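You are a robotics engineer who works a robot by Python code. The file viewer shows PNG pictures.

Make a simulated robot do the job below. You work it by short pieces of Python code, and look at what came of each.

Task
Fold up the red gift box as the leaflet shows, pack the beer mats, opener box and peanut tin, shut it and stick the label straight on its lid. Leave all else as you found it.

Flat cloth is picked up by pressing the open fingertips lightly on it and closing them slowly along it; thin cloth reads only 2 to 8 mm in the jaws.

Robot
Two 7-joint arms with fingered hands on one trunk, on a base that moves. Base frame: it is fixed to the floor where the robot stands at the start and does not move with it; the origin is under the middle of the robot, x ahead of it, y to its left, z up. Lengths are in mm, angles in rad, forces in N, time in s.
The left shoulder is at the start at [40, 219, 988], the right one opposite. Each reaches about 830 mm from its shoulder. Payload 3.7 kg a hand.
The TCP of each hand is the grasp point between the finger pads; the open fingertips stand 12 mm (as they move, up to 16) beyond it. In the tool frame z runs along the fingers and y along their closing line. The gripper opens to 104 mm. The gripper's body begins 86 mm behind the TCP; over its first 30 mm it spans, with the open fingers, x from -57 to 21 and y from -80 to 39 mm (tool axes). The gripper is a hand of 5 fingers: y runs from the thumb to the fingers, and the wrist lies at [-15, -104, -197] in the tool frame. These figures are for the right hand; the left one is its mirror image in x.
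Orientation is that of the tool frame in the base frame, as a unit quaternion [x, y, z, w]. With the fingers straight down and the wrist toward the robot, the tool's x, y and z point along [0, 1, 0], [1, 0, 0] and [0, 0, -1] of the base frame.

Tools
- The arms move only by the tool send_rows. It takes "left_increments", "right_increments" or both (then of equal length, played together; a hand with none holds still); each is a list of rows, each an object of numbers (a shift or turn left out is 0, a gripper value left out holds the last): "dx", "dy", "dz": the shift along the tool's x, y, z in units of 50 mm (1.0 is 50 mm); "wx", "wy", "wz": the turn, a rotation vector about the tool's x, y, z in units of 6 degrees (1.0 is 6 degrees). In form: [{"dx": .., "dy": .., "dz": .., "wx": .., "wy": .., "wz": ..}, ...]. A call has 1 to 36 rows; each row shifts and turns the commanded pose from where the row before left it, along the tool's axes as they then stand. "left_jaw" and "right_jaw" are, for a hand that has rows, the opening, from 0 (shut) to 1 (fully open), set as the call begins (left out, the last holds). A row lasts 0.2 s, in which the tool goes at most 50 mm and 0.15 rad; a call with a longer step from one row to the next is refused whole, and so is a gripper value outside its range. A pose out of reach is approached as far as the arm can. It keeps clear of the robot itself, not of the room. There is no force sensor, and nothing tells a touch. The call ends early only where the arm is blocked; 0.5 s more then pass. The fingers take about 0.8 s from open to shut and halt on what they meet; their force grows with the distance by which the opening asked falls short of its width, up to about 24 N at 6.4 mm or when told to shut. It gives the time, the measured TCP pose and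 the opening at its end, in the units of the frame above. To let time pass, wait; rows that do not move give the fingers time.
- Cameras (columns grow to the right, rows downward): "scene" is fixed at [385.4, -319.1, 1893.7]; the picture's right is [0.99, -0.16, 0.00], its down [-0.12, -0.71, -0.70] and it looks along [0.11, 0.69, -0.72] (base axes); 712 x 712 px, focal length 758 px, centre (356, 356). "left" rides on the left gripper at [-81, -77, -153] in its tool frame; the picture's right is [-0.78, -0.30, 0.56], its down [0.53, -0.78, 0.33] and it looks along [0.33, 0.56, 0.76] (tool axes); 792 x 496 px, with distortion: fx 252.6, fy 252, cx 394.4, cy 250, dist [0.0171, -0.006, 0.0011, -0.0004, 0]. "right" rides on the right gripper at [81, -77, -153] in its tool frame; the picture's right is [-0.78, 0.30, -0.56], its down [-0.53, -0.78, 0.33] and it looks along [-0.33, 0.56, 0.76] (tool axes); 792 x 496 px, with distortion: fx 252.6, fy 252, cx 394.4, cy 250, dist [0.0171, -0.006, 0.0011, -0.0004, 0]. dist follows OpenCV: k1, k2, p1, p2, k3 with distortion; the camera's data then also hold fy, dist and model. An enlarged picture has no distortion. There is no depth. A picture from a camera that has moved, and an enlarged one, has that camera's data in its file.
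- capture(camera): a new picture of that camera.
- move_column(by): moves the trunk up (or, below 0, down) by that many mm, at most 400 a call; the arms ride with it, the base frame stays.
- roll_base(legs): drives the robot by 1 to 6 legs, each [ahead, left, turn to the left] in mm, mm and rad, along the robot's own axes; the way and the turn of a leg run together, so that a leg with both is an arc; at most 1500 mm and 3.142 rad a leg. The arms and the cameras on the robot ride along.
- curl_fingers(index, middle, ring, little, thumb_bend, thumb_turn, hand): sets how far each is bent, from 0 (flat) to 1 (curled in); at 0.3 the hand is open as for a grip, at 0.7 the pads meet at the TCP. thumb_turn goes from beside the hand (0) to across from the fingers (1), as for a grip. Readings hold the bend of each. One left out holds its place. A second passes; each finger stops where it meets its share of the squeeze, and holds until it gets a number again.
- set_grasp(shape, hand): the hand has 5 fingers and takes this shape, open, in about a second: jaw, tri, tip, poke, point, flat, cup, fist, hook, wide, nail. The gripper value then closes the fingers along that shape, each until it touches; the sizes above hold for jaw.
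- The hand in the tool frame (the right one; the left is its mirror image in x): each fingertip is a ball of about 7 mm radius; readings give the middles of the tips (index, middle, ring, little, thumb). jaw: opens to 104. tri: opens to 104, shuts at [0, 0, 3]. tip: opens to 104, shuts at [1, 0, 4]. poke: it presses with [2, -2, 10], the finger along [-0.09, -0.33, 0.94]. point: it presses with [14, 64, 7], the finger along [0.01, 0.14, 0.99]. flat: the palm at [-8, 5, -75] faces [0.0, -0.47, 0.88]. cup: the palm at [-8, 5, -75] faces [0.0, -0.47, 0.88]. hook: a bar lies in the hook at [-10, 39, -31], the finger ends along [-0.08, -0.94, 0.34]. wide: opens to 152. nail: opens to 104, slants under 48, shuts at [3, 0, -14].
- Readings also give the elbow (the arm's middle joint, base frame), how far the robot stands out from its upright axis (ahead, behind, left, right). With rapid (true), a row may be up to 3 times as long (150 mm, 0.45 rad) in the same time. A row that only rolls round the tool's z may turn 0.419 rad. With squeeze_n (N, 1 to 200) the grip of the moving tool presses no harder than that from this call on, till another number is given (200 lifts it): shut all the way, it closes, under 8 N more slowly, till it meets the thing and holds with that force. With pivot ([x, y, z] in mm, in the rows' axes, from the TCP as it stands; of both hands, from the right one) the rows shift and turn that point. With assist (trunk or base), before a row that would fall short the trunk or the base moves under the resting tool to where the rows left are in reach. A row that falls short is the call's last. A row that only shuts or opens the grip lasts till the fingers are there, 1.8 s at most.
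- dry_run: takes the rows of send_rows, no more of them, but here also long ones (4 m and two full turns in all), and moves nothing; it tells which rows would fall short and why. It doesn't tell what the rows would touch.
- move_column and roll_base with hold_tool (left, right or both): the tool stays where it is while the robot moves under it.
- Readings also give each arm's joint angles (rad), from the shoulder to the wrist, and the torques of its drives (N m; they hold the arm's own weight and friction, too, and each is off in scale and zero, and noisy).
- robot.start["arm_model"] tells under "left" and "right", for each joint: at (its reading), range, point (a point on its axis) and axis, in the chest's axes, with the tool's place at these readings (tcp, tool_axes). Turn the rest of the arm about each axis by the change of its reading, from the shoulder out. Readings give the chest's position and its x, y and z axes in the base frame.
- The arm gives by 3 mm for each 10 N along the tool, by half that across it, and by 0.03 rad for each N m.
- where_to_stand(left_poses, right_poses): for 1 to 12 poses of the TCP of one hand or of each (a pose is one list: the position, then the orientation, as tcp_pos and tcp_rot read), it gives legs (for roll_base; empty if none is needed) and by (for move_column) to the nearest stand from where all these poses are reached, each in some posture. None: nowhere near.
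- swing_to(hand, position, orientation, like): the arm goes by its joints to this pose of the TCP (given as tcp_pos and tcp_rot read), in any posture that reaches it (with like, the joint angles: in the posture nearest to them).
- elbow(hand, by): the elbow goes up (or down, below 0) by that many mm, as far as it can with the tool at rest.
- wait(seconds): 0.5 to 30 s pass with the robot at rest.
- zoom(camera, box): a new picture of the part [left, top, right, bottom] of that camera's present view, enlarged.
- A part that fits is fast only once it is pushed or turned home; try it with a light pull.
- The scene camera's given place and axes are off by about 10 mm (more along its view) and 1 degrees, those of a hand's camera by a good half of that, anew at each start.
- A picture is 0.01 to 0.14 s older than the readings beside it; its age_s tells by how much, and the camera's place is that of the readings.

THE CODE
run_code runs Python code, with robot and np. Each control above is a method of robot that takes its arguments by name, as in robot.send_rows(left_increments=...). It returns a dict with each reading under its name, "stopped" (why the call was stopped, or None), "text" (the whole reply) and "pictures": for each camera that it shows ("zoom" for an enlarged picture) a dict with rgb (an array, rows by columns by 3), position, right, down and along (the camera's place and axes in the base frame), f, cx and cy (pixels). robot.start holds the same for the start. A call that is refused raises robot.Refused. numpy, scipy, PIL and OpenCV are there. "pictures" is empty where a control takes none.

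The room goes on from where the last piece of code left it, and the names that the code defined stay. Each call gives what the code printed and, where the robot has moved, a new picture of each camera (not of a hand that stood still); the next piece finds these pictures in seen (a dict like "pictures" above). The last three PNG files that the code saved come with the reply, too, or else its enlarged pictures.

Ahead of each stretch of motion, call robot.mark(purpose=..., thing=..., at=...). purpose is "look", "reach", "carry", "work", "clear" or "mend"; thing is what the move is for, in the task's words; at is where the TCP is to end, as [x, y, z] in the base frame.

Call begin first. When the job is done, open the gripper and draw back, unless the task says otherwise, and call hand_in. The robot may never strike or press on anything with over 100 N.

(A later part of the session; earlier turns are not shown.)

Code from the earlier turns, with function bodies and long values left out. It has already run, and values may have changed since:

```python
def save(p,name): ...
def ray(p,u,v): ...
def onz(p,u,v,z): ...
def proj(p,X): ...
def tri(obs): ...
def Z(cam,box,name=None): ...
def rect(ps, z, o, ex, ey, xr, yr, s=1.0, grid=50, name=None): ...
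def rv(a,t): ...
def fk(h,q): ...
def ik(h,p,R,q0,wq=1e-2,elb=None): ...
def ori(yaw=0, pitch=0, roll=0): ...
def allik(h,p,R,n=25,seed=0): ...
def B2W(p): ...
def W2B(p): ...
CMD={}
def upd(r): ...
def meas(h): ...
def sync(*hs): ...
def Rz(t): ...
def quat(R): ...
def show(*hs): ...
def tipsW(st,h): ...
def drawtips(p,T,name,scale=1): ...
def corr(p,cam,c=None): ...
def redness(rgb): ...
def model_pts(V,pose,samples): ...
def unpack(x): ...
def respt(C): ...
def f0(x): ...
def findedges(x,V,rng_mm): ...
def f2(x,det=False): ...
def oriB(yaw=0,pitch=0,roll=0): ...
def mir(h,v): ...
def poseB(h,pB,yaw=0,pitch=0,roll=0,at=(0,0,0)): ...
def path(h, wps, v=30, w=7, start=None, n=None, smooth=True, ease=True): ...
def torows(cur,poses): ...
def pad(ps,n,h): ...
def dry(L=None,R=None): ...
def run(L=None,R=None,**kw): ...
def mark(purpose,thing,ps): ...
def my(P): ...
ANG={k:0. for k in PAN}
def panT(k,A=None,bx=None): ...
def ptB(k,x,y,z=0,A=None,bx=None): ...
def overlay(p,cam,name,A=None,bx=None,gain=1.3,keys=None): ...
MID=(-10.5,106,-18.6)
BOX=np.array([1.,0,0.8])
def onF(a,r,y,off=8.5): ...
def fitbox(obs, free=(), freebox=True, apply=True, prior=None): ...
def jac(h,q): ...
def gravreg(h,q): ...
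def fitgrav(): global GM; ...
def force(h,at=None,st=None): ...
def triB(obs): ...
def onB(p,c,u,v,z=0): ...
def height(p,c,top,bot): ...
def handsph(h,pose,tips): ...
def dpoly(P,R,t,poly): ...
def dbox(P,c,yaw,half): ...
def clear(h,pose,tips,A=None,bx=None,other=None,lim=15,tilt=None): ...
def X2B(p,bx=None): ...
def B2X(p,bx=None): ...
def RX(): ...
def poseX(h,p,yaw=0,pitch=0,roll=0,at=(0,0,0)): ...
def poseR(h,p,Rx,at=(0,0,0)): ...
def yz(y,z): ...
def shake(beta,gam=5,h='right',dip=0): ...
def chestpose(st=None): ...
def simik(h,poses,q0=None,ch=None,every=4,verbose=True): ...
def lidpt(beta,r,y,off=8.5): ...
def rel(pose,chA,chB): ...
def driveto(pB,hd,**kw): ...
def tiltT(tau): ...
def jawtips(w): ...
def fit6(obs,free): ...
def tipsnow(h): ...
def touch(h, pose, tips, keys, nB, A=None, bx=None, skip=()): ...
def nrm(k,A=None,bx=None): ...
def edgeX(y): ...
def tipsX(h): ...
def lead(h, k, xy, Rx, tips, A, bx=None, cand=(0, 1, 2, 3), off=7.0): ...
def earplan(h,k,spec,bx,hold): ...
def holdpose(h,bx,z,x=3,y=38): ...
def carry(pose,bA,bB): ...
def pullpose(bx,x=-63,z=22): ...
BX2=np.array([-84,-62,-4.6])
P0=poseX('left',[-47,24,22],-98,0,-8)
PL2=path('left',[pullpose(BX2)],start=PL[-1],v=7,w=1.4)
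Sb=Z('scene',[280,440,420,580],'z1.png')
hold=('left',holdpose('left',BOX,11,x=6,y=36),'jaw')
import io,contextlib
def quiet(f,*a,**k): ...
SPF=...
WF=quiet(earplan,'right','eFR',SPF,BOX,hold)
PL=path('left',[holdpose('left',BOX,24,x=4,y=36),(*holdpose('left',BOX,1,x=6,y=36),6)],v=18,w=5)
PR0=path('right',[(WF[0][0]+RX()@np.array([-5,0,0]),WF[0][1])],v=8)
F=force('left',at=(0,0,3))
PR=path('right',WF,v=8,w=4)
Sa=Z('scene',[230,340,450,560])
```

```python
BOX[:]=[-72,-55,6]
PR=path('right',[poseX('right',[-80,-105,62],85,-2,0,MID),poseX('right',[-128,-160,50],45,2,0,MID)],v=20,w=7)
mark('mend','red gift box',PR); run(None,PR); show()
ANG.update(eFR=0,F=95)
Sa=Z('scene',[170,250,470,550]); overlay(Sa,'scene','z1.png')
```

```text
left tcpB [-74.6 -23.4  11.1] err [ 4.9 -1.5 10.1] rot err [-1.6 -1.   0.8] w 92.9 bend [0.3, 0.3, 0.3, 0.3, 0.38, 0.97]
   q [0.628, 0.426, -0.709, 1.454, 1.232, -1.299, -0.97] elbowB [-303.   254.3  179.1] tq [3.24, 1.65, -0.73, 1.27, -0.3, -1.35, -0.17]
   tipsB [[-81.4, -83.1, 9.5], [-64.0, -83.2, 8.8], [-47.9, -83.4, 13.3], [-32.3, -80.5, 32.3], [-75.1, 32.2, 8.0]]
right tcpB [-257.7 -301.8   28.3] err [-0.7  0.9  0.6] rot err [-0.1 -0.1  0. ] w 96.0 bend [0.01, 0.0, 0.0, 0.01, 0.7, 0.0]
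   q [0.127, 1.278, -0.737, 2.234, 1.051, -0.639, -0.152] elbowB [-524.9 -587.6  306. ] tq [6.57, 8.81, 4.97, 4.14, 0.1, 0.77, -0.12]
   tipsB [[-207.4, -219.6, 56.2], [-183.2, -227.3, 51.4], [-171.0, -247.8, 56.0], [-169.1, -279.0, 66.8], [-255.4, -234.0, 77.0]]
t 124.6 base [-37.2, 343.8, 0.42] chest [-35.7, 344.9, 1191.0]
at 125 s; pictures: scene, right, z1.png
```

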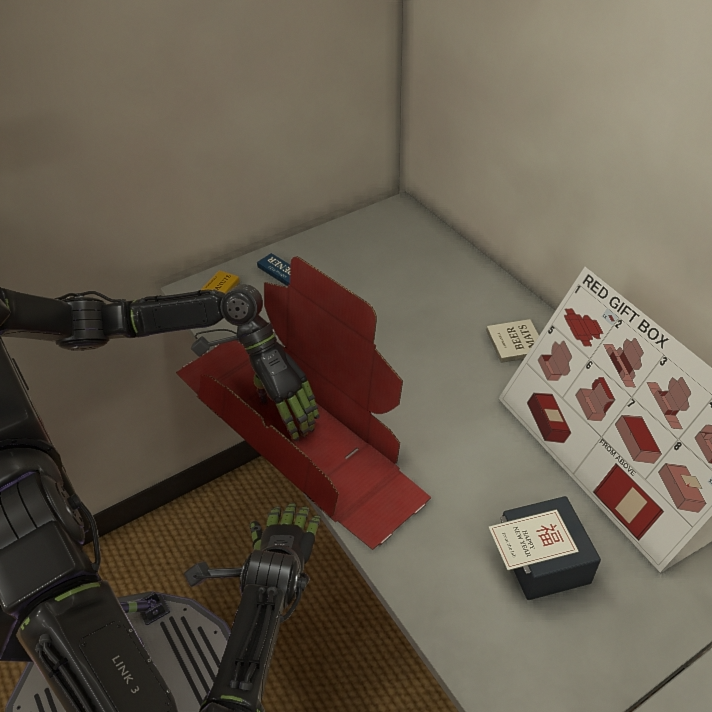

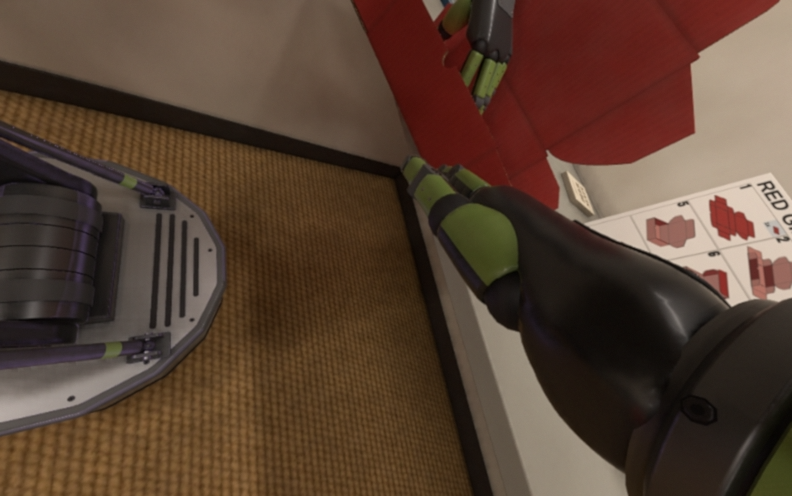

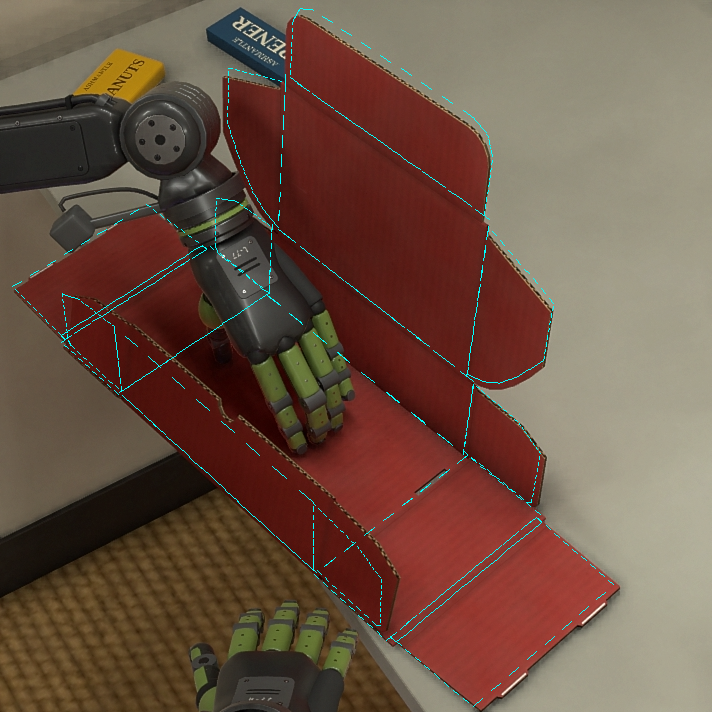

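```python
fitbox([(Sa,'scene','iL',(-70.5,277.6),(13,288)),(Sa,'scene','iR',(70.5,-277.6),(619,586)),(Sa,'scene','iR',(-70.5,-277.6),(483,709)),(Sa,'scene','dL',(272,176.2,0),(224,76)),(Sa,'scene','dR',(272,-176.2,0),(551,312)),(Sa,'scene','eBR',(135.2,-188.4,0),(545,456)),(Sa,'scene','eFR',(-135.4,-188.4,0),(398,577)),(Sa,'scene','eFL',(-135.4,188.4,0),(73,297))],free=['F','B','eFR'],prior=np.array([0,0,0,0,0,.1]))
print(tipsX('left'))
Z('scene',[290,450,370,530],'z1.png');
```

```text
box [-71.1 -60.1   6.4] {'F': np.float64(101.3), 'B': np.float64(83.4), 'eFR': np.float64(1.4)} res [ 1.5  2.   1.1  0.1 -0.7  0.2 -0.9 -0.7  0.4 -1.  -0.6  0.9 -0.  -0.  -0.7 -1.7]
[[-12.8 -21.7   9.5]
 [  4.5 -23.7   8.8]
 [ 20.5 -25.7  13.3]
 [ 36.3 -24.6  32.3]
 [  6.4  92.2   8. ]]
at 127 s; pictures: z1.png
```

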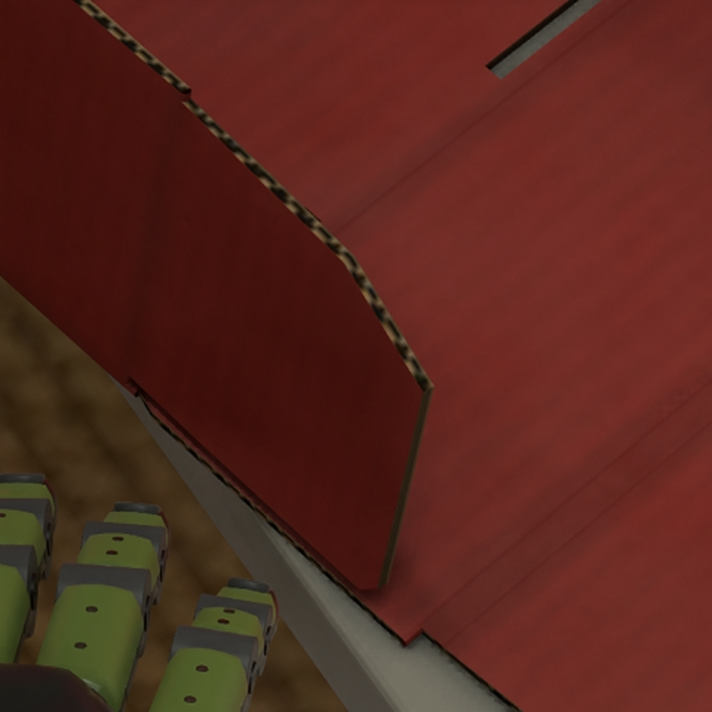

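```python
hold=('left',meas('left'),tipsnow('left'))
SPF=[(0,60,13,15,0),(20,60,13,28,0),(45,60,13,50,0),(70,60,13,72,-2),(95,59,14,90,-4),(118,58,14,104,-5),(138,58,14,112,-5)]
WF=earplan('right','eFR',SPF,BOX,hold)
pre=(WF[0][0]+RX()@np.array([-14,0,3]),WF[0][1])
PR0=path('right',[pre,(*WF[0],6)],v=14,w=7); PR=path('right',WF[1:],start=WF[0],v=6,w=4.5)
print([clear('right',p,'flat',lim=6) for p in PR0]); print([round(W2B(p+R@np.array(MID))[2],1) for p,R in WF])
simik('right',PR0+PR,every=5); dry(None,PR0+PR)
```

```text
0 tip1 on eFR at [ -87. -169.] s=-1 | eFR/tip1:-1 sR/tip1:4 table/tip1:5 | hold: base/thumb:-2 table/thumb:-1
20 tip1 on eFR at [ -88. -173.] s=-1 | eFR/tip1:-0 sR/tip1:3 pR/tip2:9 table/tip1:5 | hold: base/thumb:-2 table/thumb:-1
45 tip1 on eFR at [ -88. -174.] s=-1 | eFR/tip1:-1 sR/tip1:3 table/tip1:5 | hold: base/thumb:-2 table/thumb:-1
70 tip1 on eFR at [ -88. -175.] s=-1 | eFR/tip1:-1 sR/tip1:2 table/tip1:4 | hold: base/thumb:-2 table/thumb:-1
95 tip1 on eFR at [ -90. -175.] s=-1 | base/tip1:3 eFR/tip1:-1 sR/tip1:3 table/tip1:5 | hold: base/thumb:-2 table/thumb:-1
118 tip1 on eFR at [ -90. -177.] s=-1 | base/tip1:3 eFR/tip1:-1 sR/tip0:8 table/tip1:5 | hold: base/thumb:-2 table/thumb:-1
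138 tip1 on eFR at [ -89. -184.] s=-1 | base/tip1:3 eFR/tip1:-0 table/tip1:5 | hold: base/thumb:-2 table/thumb:-1
['', '', '', '', '', '', 'eFR/tip1:6', 'eFR/tip1:2 sR/tip1:4 table/tip1:5']
[np.float64(12.4), np.float64(12.6), np.float64(12.0), np.float64(11.5), np.float64(12.5), np.float64(12.6), np.float64(12.1)]
   0 [0.09, 1.23, -0.72, 2.25, 0.92, -0.68, -0.02] e0.0 elb [-525. -584.  292.] wr [-320. -389.  216.]
   5 [-0.09, 0.88, -0.6, 2.29, 0.32, -1.03, 0.52] e0.0 elb [-549. -525.  197.] wr [-339. -319.  192.]
   10 [0.01, 0.92, -0.62, 2.21, 0.47, -0.96, 0.4] e0.0 elb [-530. -534.  207.] wr [-314. -336.  191.]
   15 [0.15, 0.99, -0.68, 2.09, 0.77, -0.85, 0.1] e0.0 elb [-505. -549.  228.] wr [-277. -368.  191.]
   20 [0.32, 0.99, -0.75, 1.92, 1.12, -0.83, -0.33] e0.0 elb [-477. -551.  236.] wr [-232. -395.  191.]
   25 [0.46, 0.91, -0.78, 1.74, 1.35, -0.96, -0.71] e0.0 elb [-443. -537.  229.] wr [-183. -407.  192.]
   30 [0.61, 0.79, -0.82, 1.53, 1.47, -1.14, -1.0] e0.0 elb [-401. -515.  225.] wr [-129. -407.  196.]
   35 [0.75, 0.67, -0.87, 1.33, 1.51, -1.3, -1.24] e0.0 elb [-358. -487.  227.] wr [ -80. -396.  201.]
   40 [0.87, 0.53, -0.93, 1.13, 1.51, -1.42, -1.45] e0.0 elb [-318. -452.  236.] wr [ -38. -369.  206.]
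   45 [0.96, 0.39, -0.98, 0.94, 1.5, -1.51, -1.65] e0.0 elb [-285. -414.  247.] wr [  -5. -335.  209.]
   50 [1.01, 0.3, -1.02, 0.83, 1.49, -1.56, -1.76] e0.0 elb [-269. -385.  253.] wr [   9. -302.  208.]
right 51 every row is in reach
right fingertips at the last pose, as now bent (base frame): [[399.0, 482.0, 802.0], [403.0, 507.0, 795.0], [423.0, 521.0, 801.0], [452.0, 528.0, 815.0], [415.0, 437.0, 827.0]]
at 129 s; pictures: scene
```

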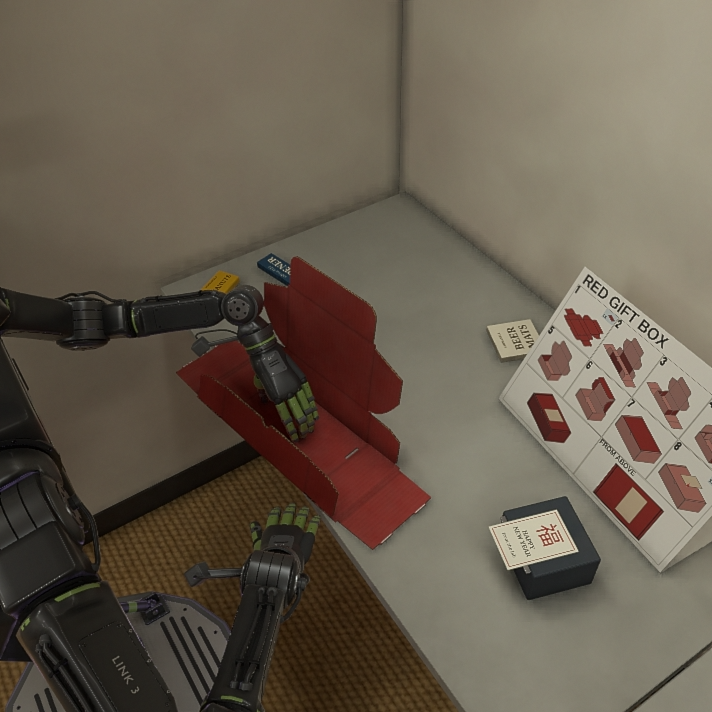

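```python
SPF=[(0,63,15,15,0),(20,62,15,28,0),(45,60,15,50,0),(70,58,15,72,-2),(95,57,15,90,-4),(118,54,15,104,-5),(138,49,15,112,-5)]
WF=quiet(earplan,'right','eFR',SPF,BOX,hold)
pre=(WF[0][0]+RX()@np.array([-14,0,3]),WF[0][1])
PR=path('right',[pre,(*WF[0],6),(*WF[1],5),(*WF[2],6)],v=14,w=6)
mark('work','red gift box',PR); run(None,PR); show('right'); force('right'); print(tipsX('right')[1])
ANG.update(eFR=45,F=95); Sa=Z('scene',[230,360,450,580]); overlay(Sa,'scene','z1.png'); overlay(robot.capture(camera='left')['pictures']['left'],'left','z2.png',keys=['F','eFR','sR','base'])
```

```text
right tcpB [-162.5 -313.2   -3.4] err [-2.  -4.2  1.2] rot err [ 0.5 -0.8 -0.6] w 96.0 bend [0.01, 0.0, 0.02, 0.01, 0.7, 0.0]
   q [0.426, 1.004, -0.826, 1.836, 1.306, -0.827, -0.546] elbowB [-461.7 -554.4  246. ] tq [11.35, 2.12, 5.22, 5.85, 0.76, 1.6, -0.24]
   tipsB [[-119.1, -226.6, 22.5], [-94.4, -232.3, 17.6], [-82.2, -253.3, 19.6], [-75.8, -282.4, 33.9], [-165.5, -244.6, 44.0]]
t 134.4 base [-37.2, 343.7, 0.42] chest [-36.2, 343.1, 1189.3]
right pushes with (B) [ 3.3  8.3 -1.9] resid [ 1.8 -0.6 -0.1 -0.1 -0.4 -0.1 -0.2]
[ -42.4 -168.5   17.6]
at 135 s; pictures: scene, right, z1.png, z2.png
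```

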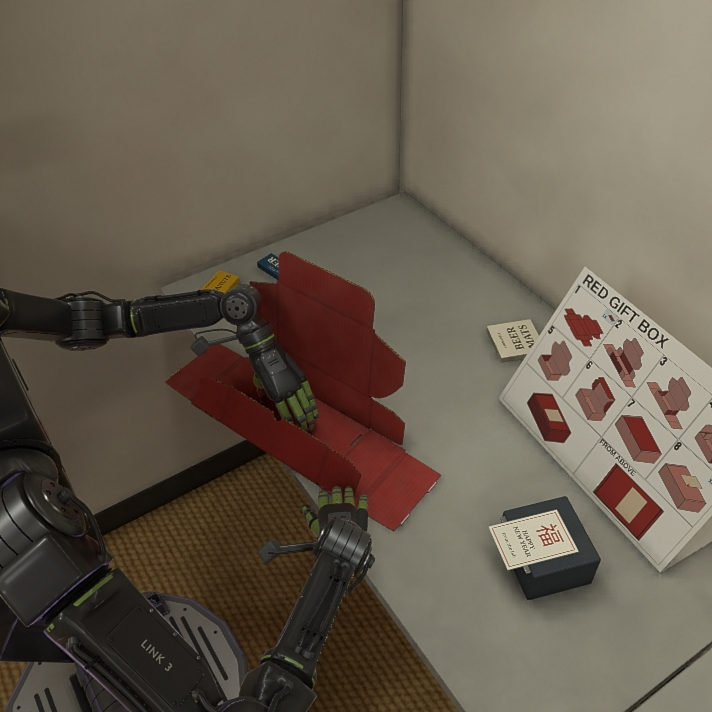

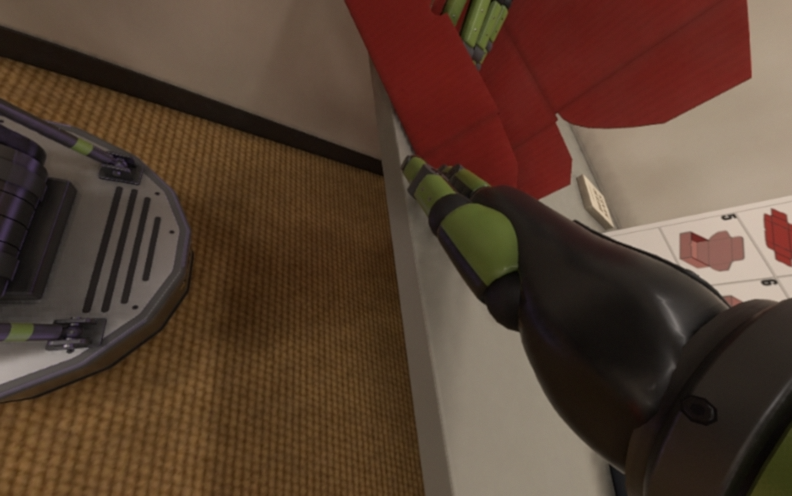

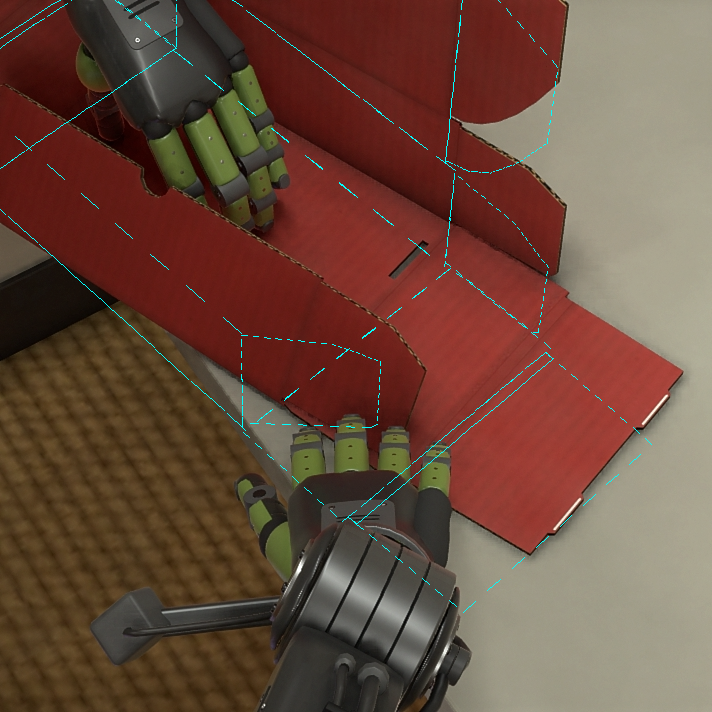

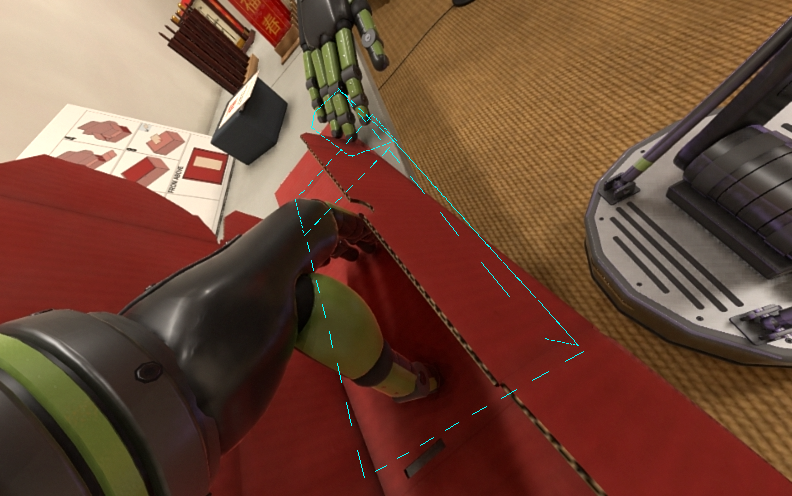

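```python
BOX[:]=[-55,-62,16]; ANG.update(eFR=3,F=112)
PR=path('right',[poseX('right',[-112,-178,45],40,0,0,MID)],v=14,w=5)
mark('mend','red gift box',PR); run(None,PR)
Sa=Z('scene',[160,230,470,540]); ANG['F']=101; overlay(Sa,'scene','z1.png')
```

```text
at 137 s; pictures: scene, right, z1.png
```

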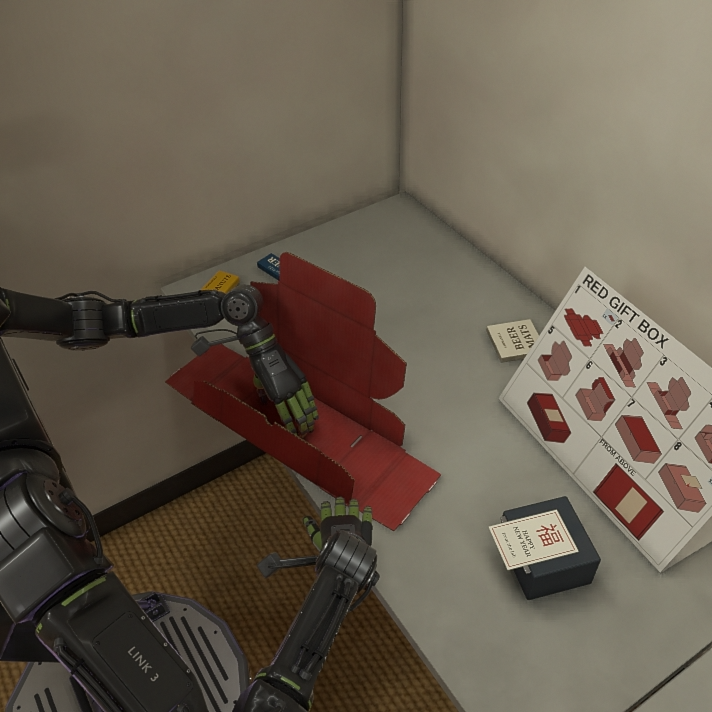

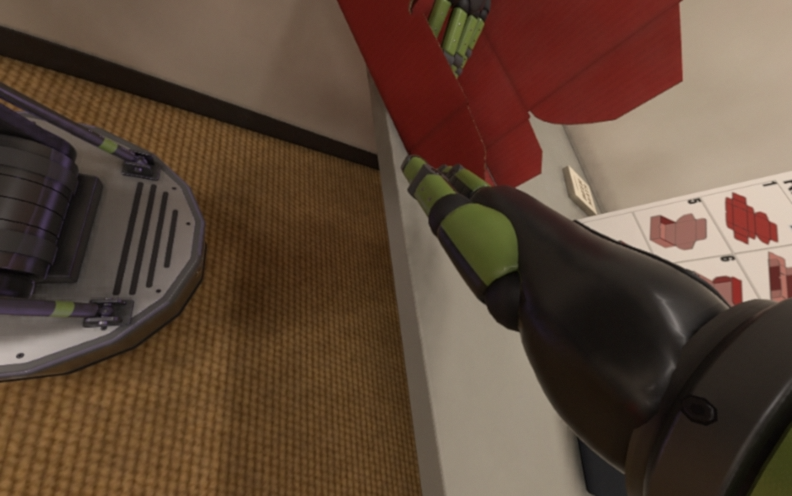

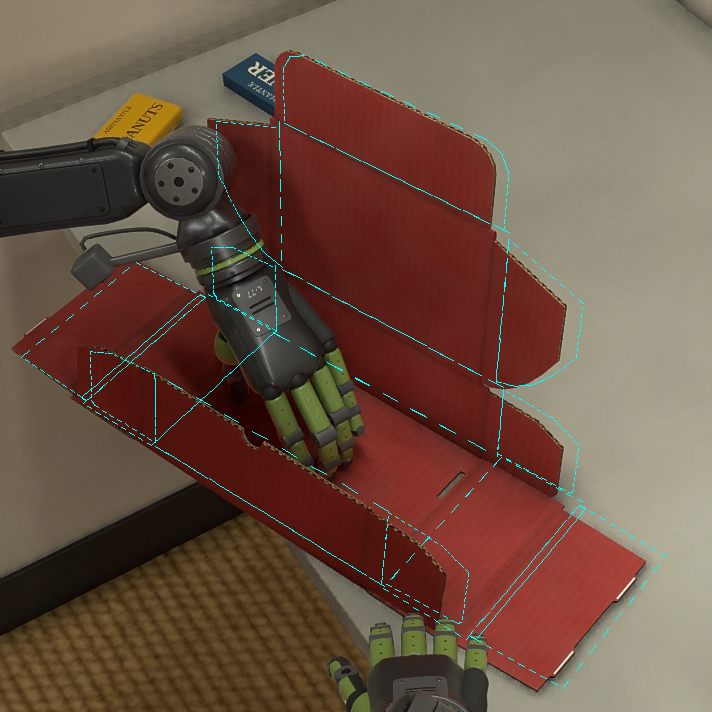

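```python
fitbox([(Sa,'scene','iL',(-70.5,277.6),(12,349)),(Sa,'scene','iR',(70.5,-277.6),(645,564)),(Sa,'scene','iR',(-70.5,-277.6),(541,690)),(Sa,'scene','dL',(272,176.2,0),(210,119)),(Sa,'scene','dR',(272,-176.2,0),(565,304)),(Sa,'scene','eBR',(135.2,-188.4,0),(562,447)),(Sa,'scene','eFR',(-135.4,-188.4,0),(446,573)),(Sa,'scene','eFL',(-135.4,188.4,0),(80,347))],free=['F','B','eFR'],prior=np.array([0,0,0,0,0,.1]))
print(tipsX('left'),tipsX('right'))
for y in(-200,-100,0,100,200): print(y,B2X([edgeX(y),y,0]))
show(); force('left',at=(0,0,3))
```

```text
box [-63.6 -53.2  14.6] {'F': np.float64(102.1), 'B': np.float64(82.8), 'eFR': np.float64(2.4)} res [ 0.1  0.6  1.1 -2.  -1.8  0.6 -1.1 -1.2  1.5  1.   0.2  0.9  0.7  0.7 -0.8 -1.1]
[[-27.5 -22.6   8.8]
 [-10.7 -26.5   8.4]
 [  4.8 -31.6  12.5]
 [ 20.7 -33.   31.4]
 [  9.9  86.1   8.7]] [[-125.5 -179.3   53.1]
 [-103.1 -191.    47.9]
 [ -93.2 -213.3   51.9]
 [ -97.3 -244.1   64. ]
 [-174.6 -185.1   75.5]]
-200 [-101.3 -125.3    0. ]
-100 [-68.3 -30.6   0. ]
0 [-35.3  64.2   0. ]
100 [ -2.3 158.9   0. ]
200 [ 30.8 253.6   0. ]
left tcpB [-77.2 -22.4  10.8] err [ 2.3 -0.4  9.8] rot err [-1.2 -0.8  0.4] w 92.7 bend [0.3, 0.3, 0.3, 0.3, 0.38, 0.97]
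   q [0.632, 0.424, -0.712, 1.454, 1.234, -1.307, -0.972] elbowB [-300.2  250.6  180.1] tq [5.31, 0.92, -0.38, 0.67, -0.77, -0.6, -0.01]
   tipsB [[-84.5, -82.0, 8.8], [-67.3, -81.5, 8.4], [-51.0, -82.5, 12.5], [-35.3, -79.9, 31.4], [-75.8, 32.7, 8.7]]
right tcpB [-183.2 -345.2   28.3] err [-1.6  0.7  1.9] rot err [0.2 0.1 0.1] w 96.0 bend [0.01, 0.0, 0.0, 0.01, 0.7, 0.0]
   q [0.396, 1.15, -0.771, 1.913, 1.438, -0.834, -0.593] elbowB [-482.4 -575.3  286.5] tq [9.77, 9.35, 6.11, 3.94, 0.48, 0.69, -0.08]
   tipsB [[-139.7, -258.4, 53.1], [-115.1, -264.0, 47.9], [-99.8, -283.1, 51.9], [-96.0, -313.9, 64.0], [-185.7, -276.4, 75.5]]
t 136.8 base [-37.2, 343.7, 0.42] chest [-35.6, 344.0, 1190.1]
left pushes with (B) [ -1.4  -1.5 -19.1] resid [ 0.4 -1.3  0.   0.3 -0.4 -0.1  0. ]
at 137 s; pictures: none, as the robot has not moved
```

```python
ANG['eFR']=0; hold=('left',meas('left'),tipsnow('left'))
def hookpose(a):
    A=dict(ANG);A['F']=a
    p0=poseB('right',ptB('F',-76-57,-140,14,A),20+BOX[2],-18,0,MID)
    p,txt=touch('right',p0,'flat',['F','eFR'],-nrm('F',A),A); print(a,txt,B2X(W2B(p[0]+p[1]@np.array(MID))),clear('right',p,'flat',A,lim=8,other=hold)); return p
H1=hookpose(102); H2=hookpose(81)
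up=lambda p,d:(p[0]+RX()@np.array(d,float),p[1])
PR=path('right',[poseX('right',[-92,-165,92],30,-8,0,MID),up(H1,[8,0,32]),(*up(H1,[5,0,0]),12),(*H2,6)],v=18,w=6)
print([clear('right',p,'flat',lim=5) for p in PR]); simik('right',PR); dry(None,PR)
```

```text
102 f0 on eFR at [-155. -131.] s=-36 [ -15.2 -140.    46.3] F/thumb:6 eFR/f0:0
81 f0 on eFR at [-157. -127.] s=-18 [ -53.3 -140.    62.2] F/f0:4 eFR/f0:0
['', '', '', '', '', '', '', '', '', '', '', '', 'F/thumb:4 eFR/f0:3', 'eFR/f0:2', 'eFR/f0:-2', 'F/f0:4 eFR/f0:-5', 'F/f0:3 eFR/f0:-6', 'F/f0:1 eFR/f0:-10', 'F/tip0:-0 eFR/tip0:-8', 'F/tip0:-0 eFR/f1:-8', 'F/tip0:3 eFR/tip1:-7']
   0 [0.41, 1.16, -0.77, 1.97, 1.37, -0.86, -0.49] e0.0 elb [-482. -579.  284.] wr [-232. -433.  236.]
   4 [0.56, 1.06, -0.78, 2.17, 1.1, -1.19, 0.05] e0.0 elb [-449. -566.  273.] wr [-237. -365.  299.]
   8 [0.8, 0.7, -0.9, 1.94, 0.97, -1.5, 0.24] e0.0 elb [-354. -495.  240.] wr [-162. -286.  312.]
   12 [0.77, 0.66, -0.94, 1.87, 0.91, -1.47, 0.26] e0.0 elb [-355. -486.  229.] wr [-155. -277.  281.]
   16 [0.74, 0.7, -0.94, 1.94, 0.92, -1.48, 0.28] e0.0 elb [-365. -495.  230.] wr [-171. -282.  284.]
   20 [0.72, 0.77, -0.92, 2.05, 0.94, -1.5, 0.33] e0.0 elb [-378. -510.  235.] wr [-196. -288.  297.]
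right 21 every row is in reach
right fingertips at the last pose, as now bent (base frame): [[419.0, 453.0, 854.0], [443.0, 450.0, 845.0], [460.0, 435.0, 853.0], [471.0, 408.0, 871.0], [379.0, 439.0, 887.0]]
at 139 s; pictures: scene
```

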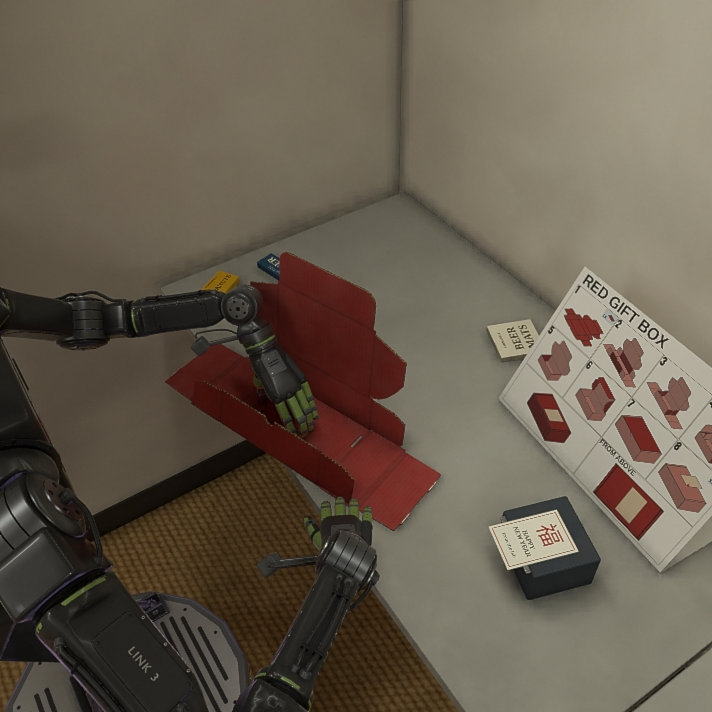

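```python
hk=lambda p,yw=3,pt=-22: poseX('right',p,yw,pt,0,MID)
PR=path('right',[hk([-92,-160,92],25,-10),hk([-40,-128,92],5,-20),(*hk([-33,-125,63]),14),(*hk([-65,-125,62]),7)],v=20,w=6)
A=dict(ANG);A['F']=82
print([clear('right',p,'flat',lim=3) for p in PR],clear('right',PR[-1],'flat',A,lim=10)); dry(None,PR)
mark('mend','red gift box',PR); run(None,PR)
PR=path('right',[(*hk([-60,-132,94],5,-18),14),hk([-102,-170,88],12,-8),hk([-108,-180,42],15,0)],v=20,w=6)
print([clear('right',p,'flat',A,lim=3) for p in PR])
mark('reach','red gift box',PR); run(None,PR)
ANG['F']=84; Sa=Z('scene',[160,230,470,540]); overlay(Sa,'scene','z1.png')
```

```text
['', '', '', '', '', '', '', '', '', '', '', 'F/f0:0', 'F/f0:-1 eFR/f1:3', 'F/tip0:-5 eFR/f1:-2', 'F/tip0:-6 eFR/f1:-7', 'F/tip1:-0 eFR/tip1:-7', 'F/tip1:0 eFR/tip1:-6'] F/tip0:-4 eFR/f1:-1
right 17 every row is in reach
right fingertips at the last pose, as now bent (base frame): [[403.0, 463.0, 854.0], [424.0, 453.0, 845.0], [436.0, 433.0, 853.0], [440.0, 406.0, 872.0], [362.0, 463.0, 890.0]]
['', '', '', '', '', '', '', '', '', '']
at 148 s; pictures: scene, right, z1.png
```

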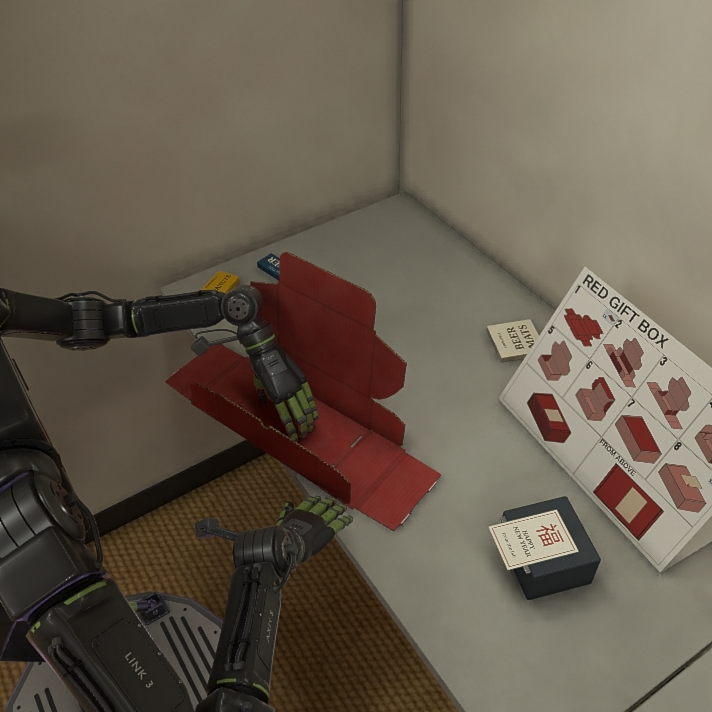

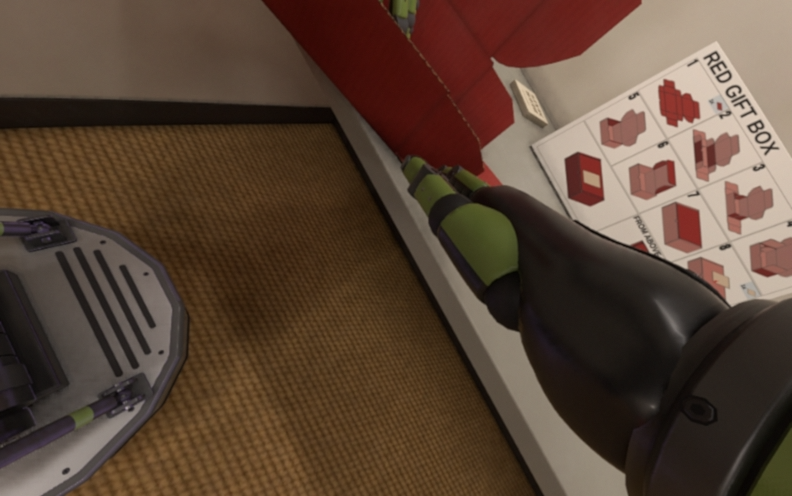

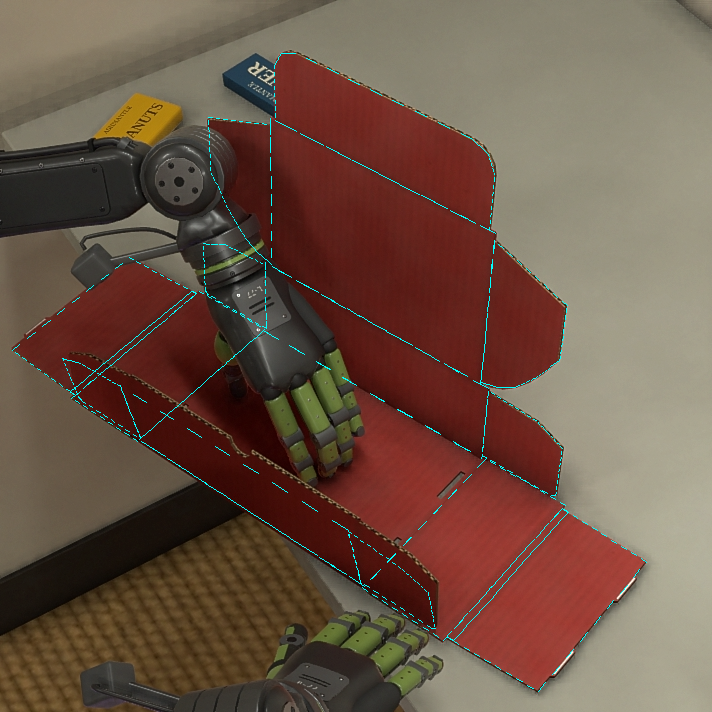

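```python
fitbox([(Sa,'scene','eFR',(-135.4,-188.4,0),(438,581)),(Sa,'scene','eFL',(-135.4,188.4,0),(71,353))],free=['F'],freebox=False)
Lz=Z('left',[280,100,480,230]); overlay(Lz,'left','z1.png',keys=['F','eFR','sR','base'])
Z('scene',[300,450,380,530],'z2.png');
```

```text
box [-63.6 -53.2  14.6] {'F': np.float64(94.0)} res [-0.5  1.4  0.2 -1.8]
at 150 s; pictures: z1.png, z2.png
```

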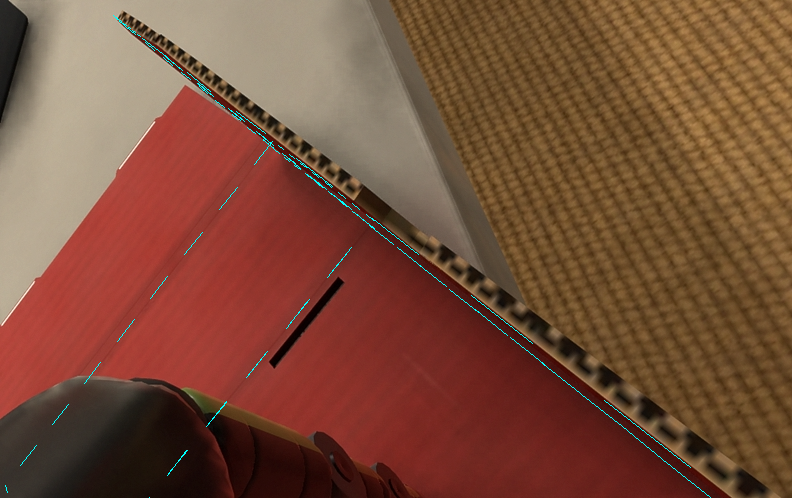

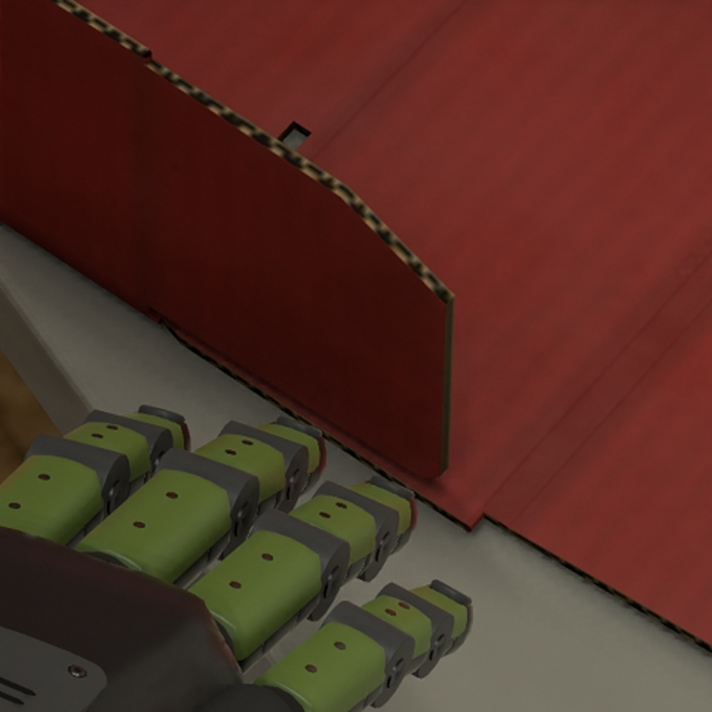

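```python
ANG['F']=93
SPF=[(0,66,13,14,0),(15,66,13,20,0),(35,64,13,36,0)]
WF=earplan('right','eFR',SPF,BOX,hold)
pre=(WF[0][0]+RX()@np.array([-10,0,2]),WF[0][1])
PR=path('right',[pre,(*WF[0],6),(*WF[1],4),(*WF[2],4)],v=14,w=6)
PL=[(CMD['left'][0]+np.array([0,0,-2.5]),CMD['left'][1])]
mark('work','red gift box',PR); run(PL,PR); show('right'); force('right'); force('left',at=(0,0,3)); print(tipsX('right')[1])
ANG.update(eFR=33,F=94); Sa=Z('scene',[230,360,450,580]); overlay(Sa,'scene','z1.png'); overlay(Z('left',[260,80,480,220]),'left','z2.png',keys=['F','eFR','sR','base'])
```

```text
0 tip1 on eFR at [ -87. -175.] s=-1 | eFR/tip1:-1 sR/tip1:5 table/tip1:5 | hold: base/thumb:-2 table/thumb:0
15 tip1 on eFR at [ -88. -180.] s=-1 | eFR/tip1:-0 sR/tip1:4 pR/tip2:9 iR/tip2:9 table/tip1:5 | hold: base/thumb:-2 table/thumb:0
35 tip1 on eFR at [ -89. -179.] s=-1 | eFR/tip1:-0 sR/tip1:3 pR/tip2:9 table/tip1:5 | hold: base/thumb:-2 table/thumb:0
right tcpB [-140.6 -306.3   -5.8] err [-0.7  0.7  0.4] rot err [ 0.1 -0.2  0.1] w 95.9 bend [0.0, 0.0, 0.0, 0.01, 0.7, 0.0]
   q [0.571, 0.99, -0.99, 1.794, 1.248, -0.768, -0.379] elbowB [-438.1 -552.   257.7] tq [11.88, 5.66, 6.67, 4.9, 0.32, 1.02, -0.11]
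   tipsB [[-89.0, -224.3, 19.3], [-64.5, -230.7, 15.4], [-52.1, -252.1, 18.2], [-51.2, -283.1, 30.4], [-137.1, -237.5, 41.3]]
t 155.2 base [-37.2, 343.7, 0.42] chest [-36.1, 344.9, 1189.0]
right pushes with (B) [-2.3 -0.2  2.6] resid [ 1.2 -0.5 -0.   0.3 -0.3 -0.2 -0.1]
left pushes with (B) [ -2.9  -1.7 -22.7] resid [-0.4 -0.8  0.4  0.5 -0.2 -0.1 -0.1]
[ -45.8 -171.6   15.4]
at 156 s; pictures: scene, right, z1.png, z2.png
```

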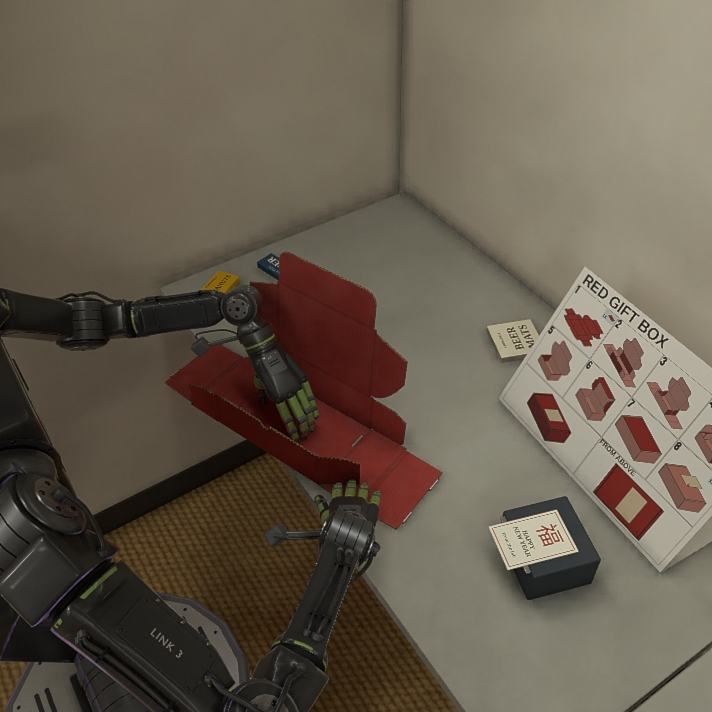

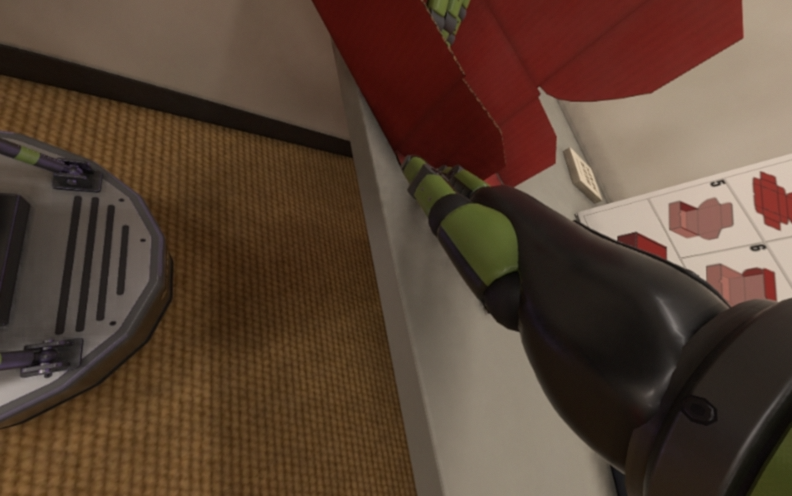

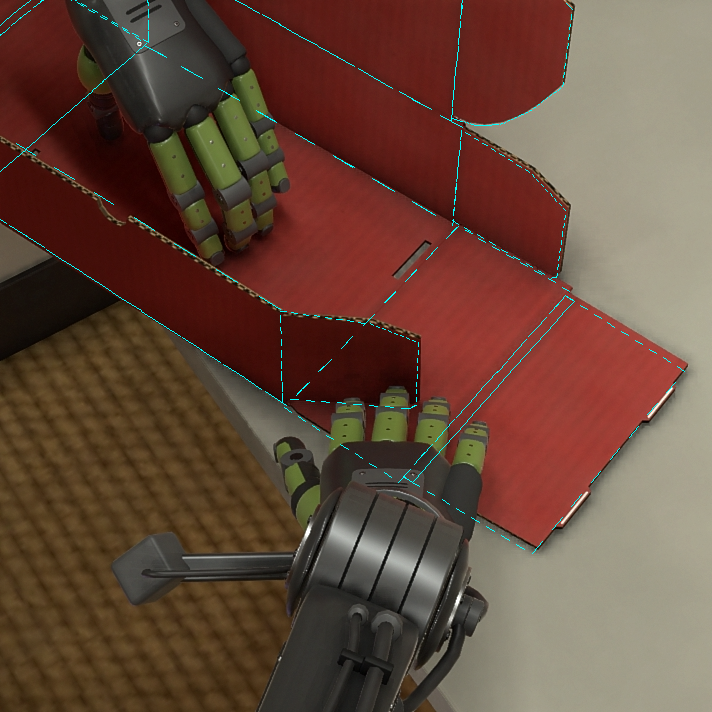

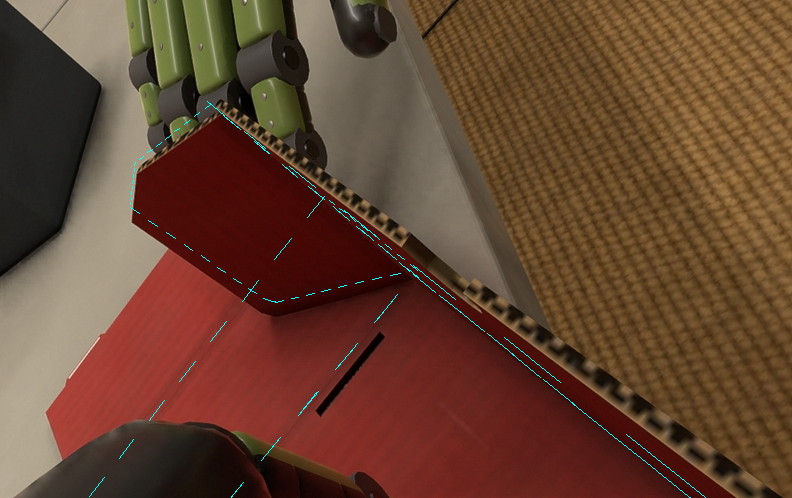

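```python
BOX[:]=[-62.5,-53.2,15.0]; ANG['F']=92
SPF=[(55,61,14,54,0),(75,59,14,72,-2),(97,57,14,88,-4),(118,54,14,100,-5),(138,48,14,106,-5)]
WF=earplan('right','eFR',SPF,BOX,hold)
PR=path('right',WF,v=7,w=5); simik('right',PR,every=6); dry(None,PR)
```

```text
55 tip1 on eFR at [ -90. -177.] s=-1 | eFR/tip1:-1 sR/tip1:4 table/tip1:5 | hold: base/thumb:-2 table/thumb:0
75 tip1 on eFR at [ -90. -175.] s=-1 | eFR/tip1:-0 sR/tip1:3 table/tip1:5 | hold: base/thumb:-2 table/thumb:0
97 tip1 on eFR at [ -90. -174.] s=-1 | base/tip1:3 eFR/tip1:-0 sR/tip1:3 table/tip1:5 | hold: base/thumb:-2 table/thumb:0
118 tip1 on eFR at [ -90. -175.] s=-1 | base/tip1:3 eFR/tip1:-0 sR/tip0:8 table/tip1:5 | hold: base/thumb:-2 table/thumb:0
138 tip0 on eFR at [ -91. -155.] s=-1 | base/tip1:2 eFR/tip0:-1 table/tip1:4 | hold: base/thumb:-2 table/thumb:0
   0 [0.59, 0.97, -0.99, 1.77, 1.27, -0.79, -0.42] e0.0 elb [-433. -550.  252.] wr [-189. -399.  191.]
   6 [0.73, 0.81, -0.99, 1.46, 1.57, -1.02, -0.98] e0.0 elb [-384. -519.  242.] wr [-115. -411.  192.]
   12 [0.91, 0.59, -1.03, 1.11, 1.63, -1.28, -1.38] e0.0 elb [-321. -468.  247.] wr [ -41. -392.  200.]
   18 [1.06, 0.35, -1.1, 0.75, 1.62, -1.47, -1.72] e0.0 elb [-267. -401.  266.] wr [  16. -347.  207.]
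   24 [1.13, 0.18, -1.15, 0.54, 1.59, -1.55, -1.93] e0.0 elb [-245. -349.  278.] wr [  36. -297.  208.]
right 25 every row is in reach
right fingertips at the last pose, as now bent (base frame): [[416.0, 492.0, 801.0], [419.0, 516.0, 796.0], [437.0, 532.0, 800.0], [467.0, 540.0, 814.0], [434.0, 448.0, 827.0]]
at 158 s; pictures: scene
```

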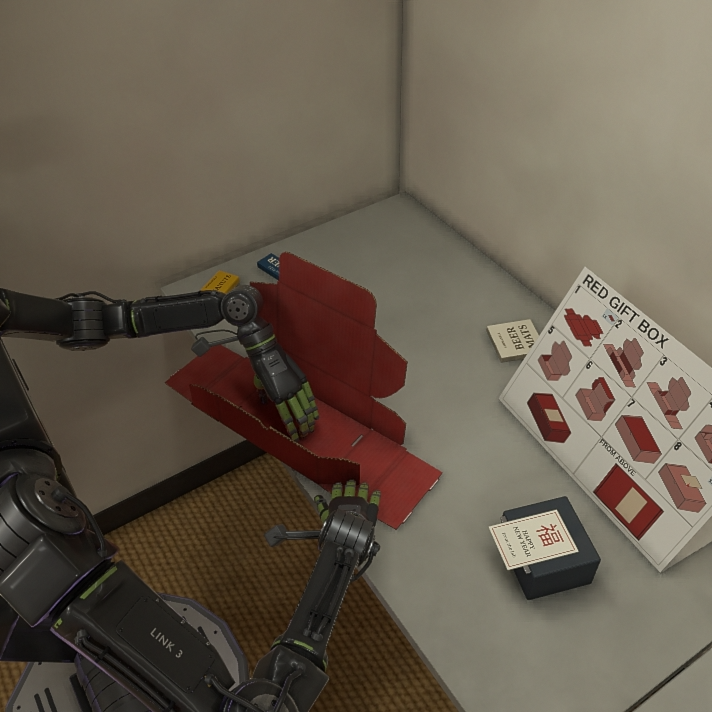

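```python
mark('work','red gift box',PR); run(None,PR); force('right'); print(tipsX('right')[:2])
ANG['eFR']=135; overlay(Z('left',[260,80,480,220]),'left','z2.png',keys=['F','eFR','sR','base'])
PR=path('right',[poseX('right',[-18,-112,20],95,-4,0,MID),poseX('right',[-12,-160,32],80,0,0,MID)],v=15,w=6)
mark('clear','red gift box',PR); run(None,PR)
ANG['eFR']=95; overlay(Z('left',[260,80,480,220]),'left','z3.png',keys=['F','eFR','sR','base']); Sa=Z('scene',[160,230,470,540]); overlay(Sa,'scene','z1.png')
```

```text
right pushes with (B) [-2.6  2.4 -1.5] resid [ 0.1  0.2 -0.1  0.6  0.   0.1 -0.2]
[[-41.4 -92.6  16. ]
 [-24.9 -75.4  13.8]]
at 166 s; pictures: scene, right, z2.png, z3.png, z1.png
```

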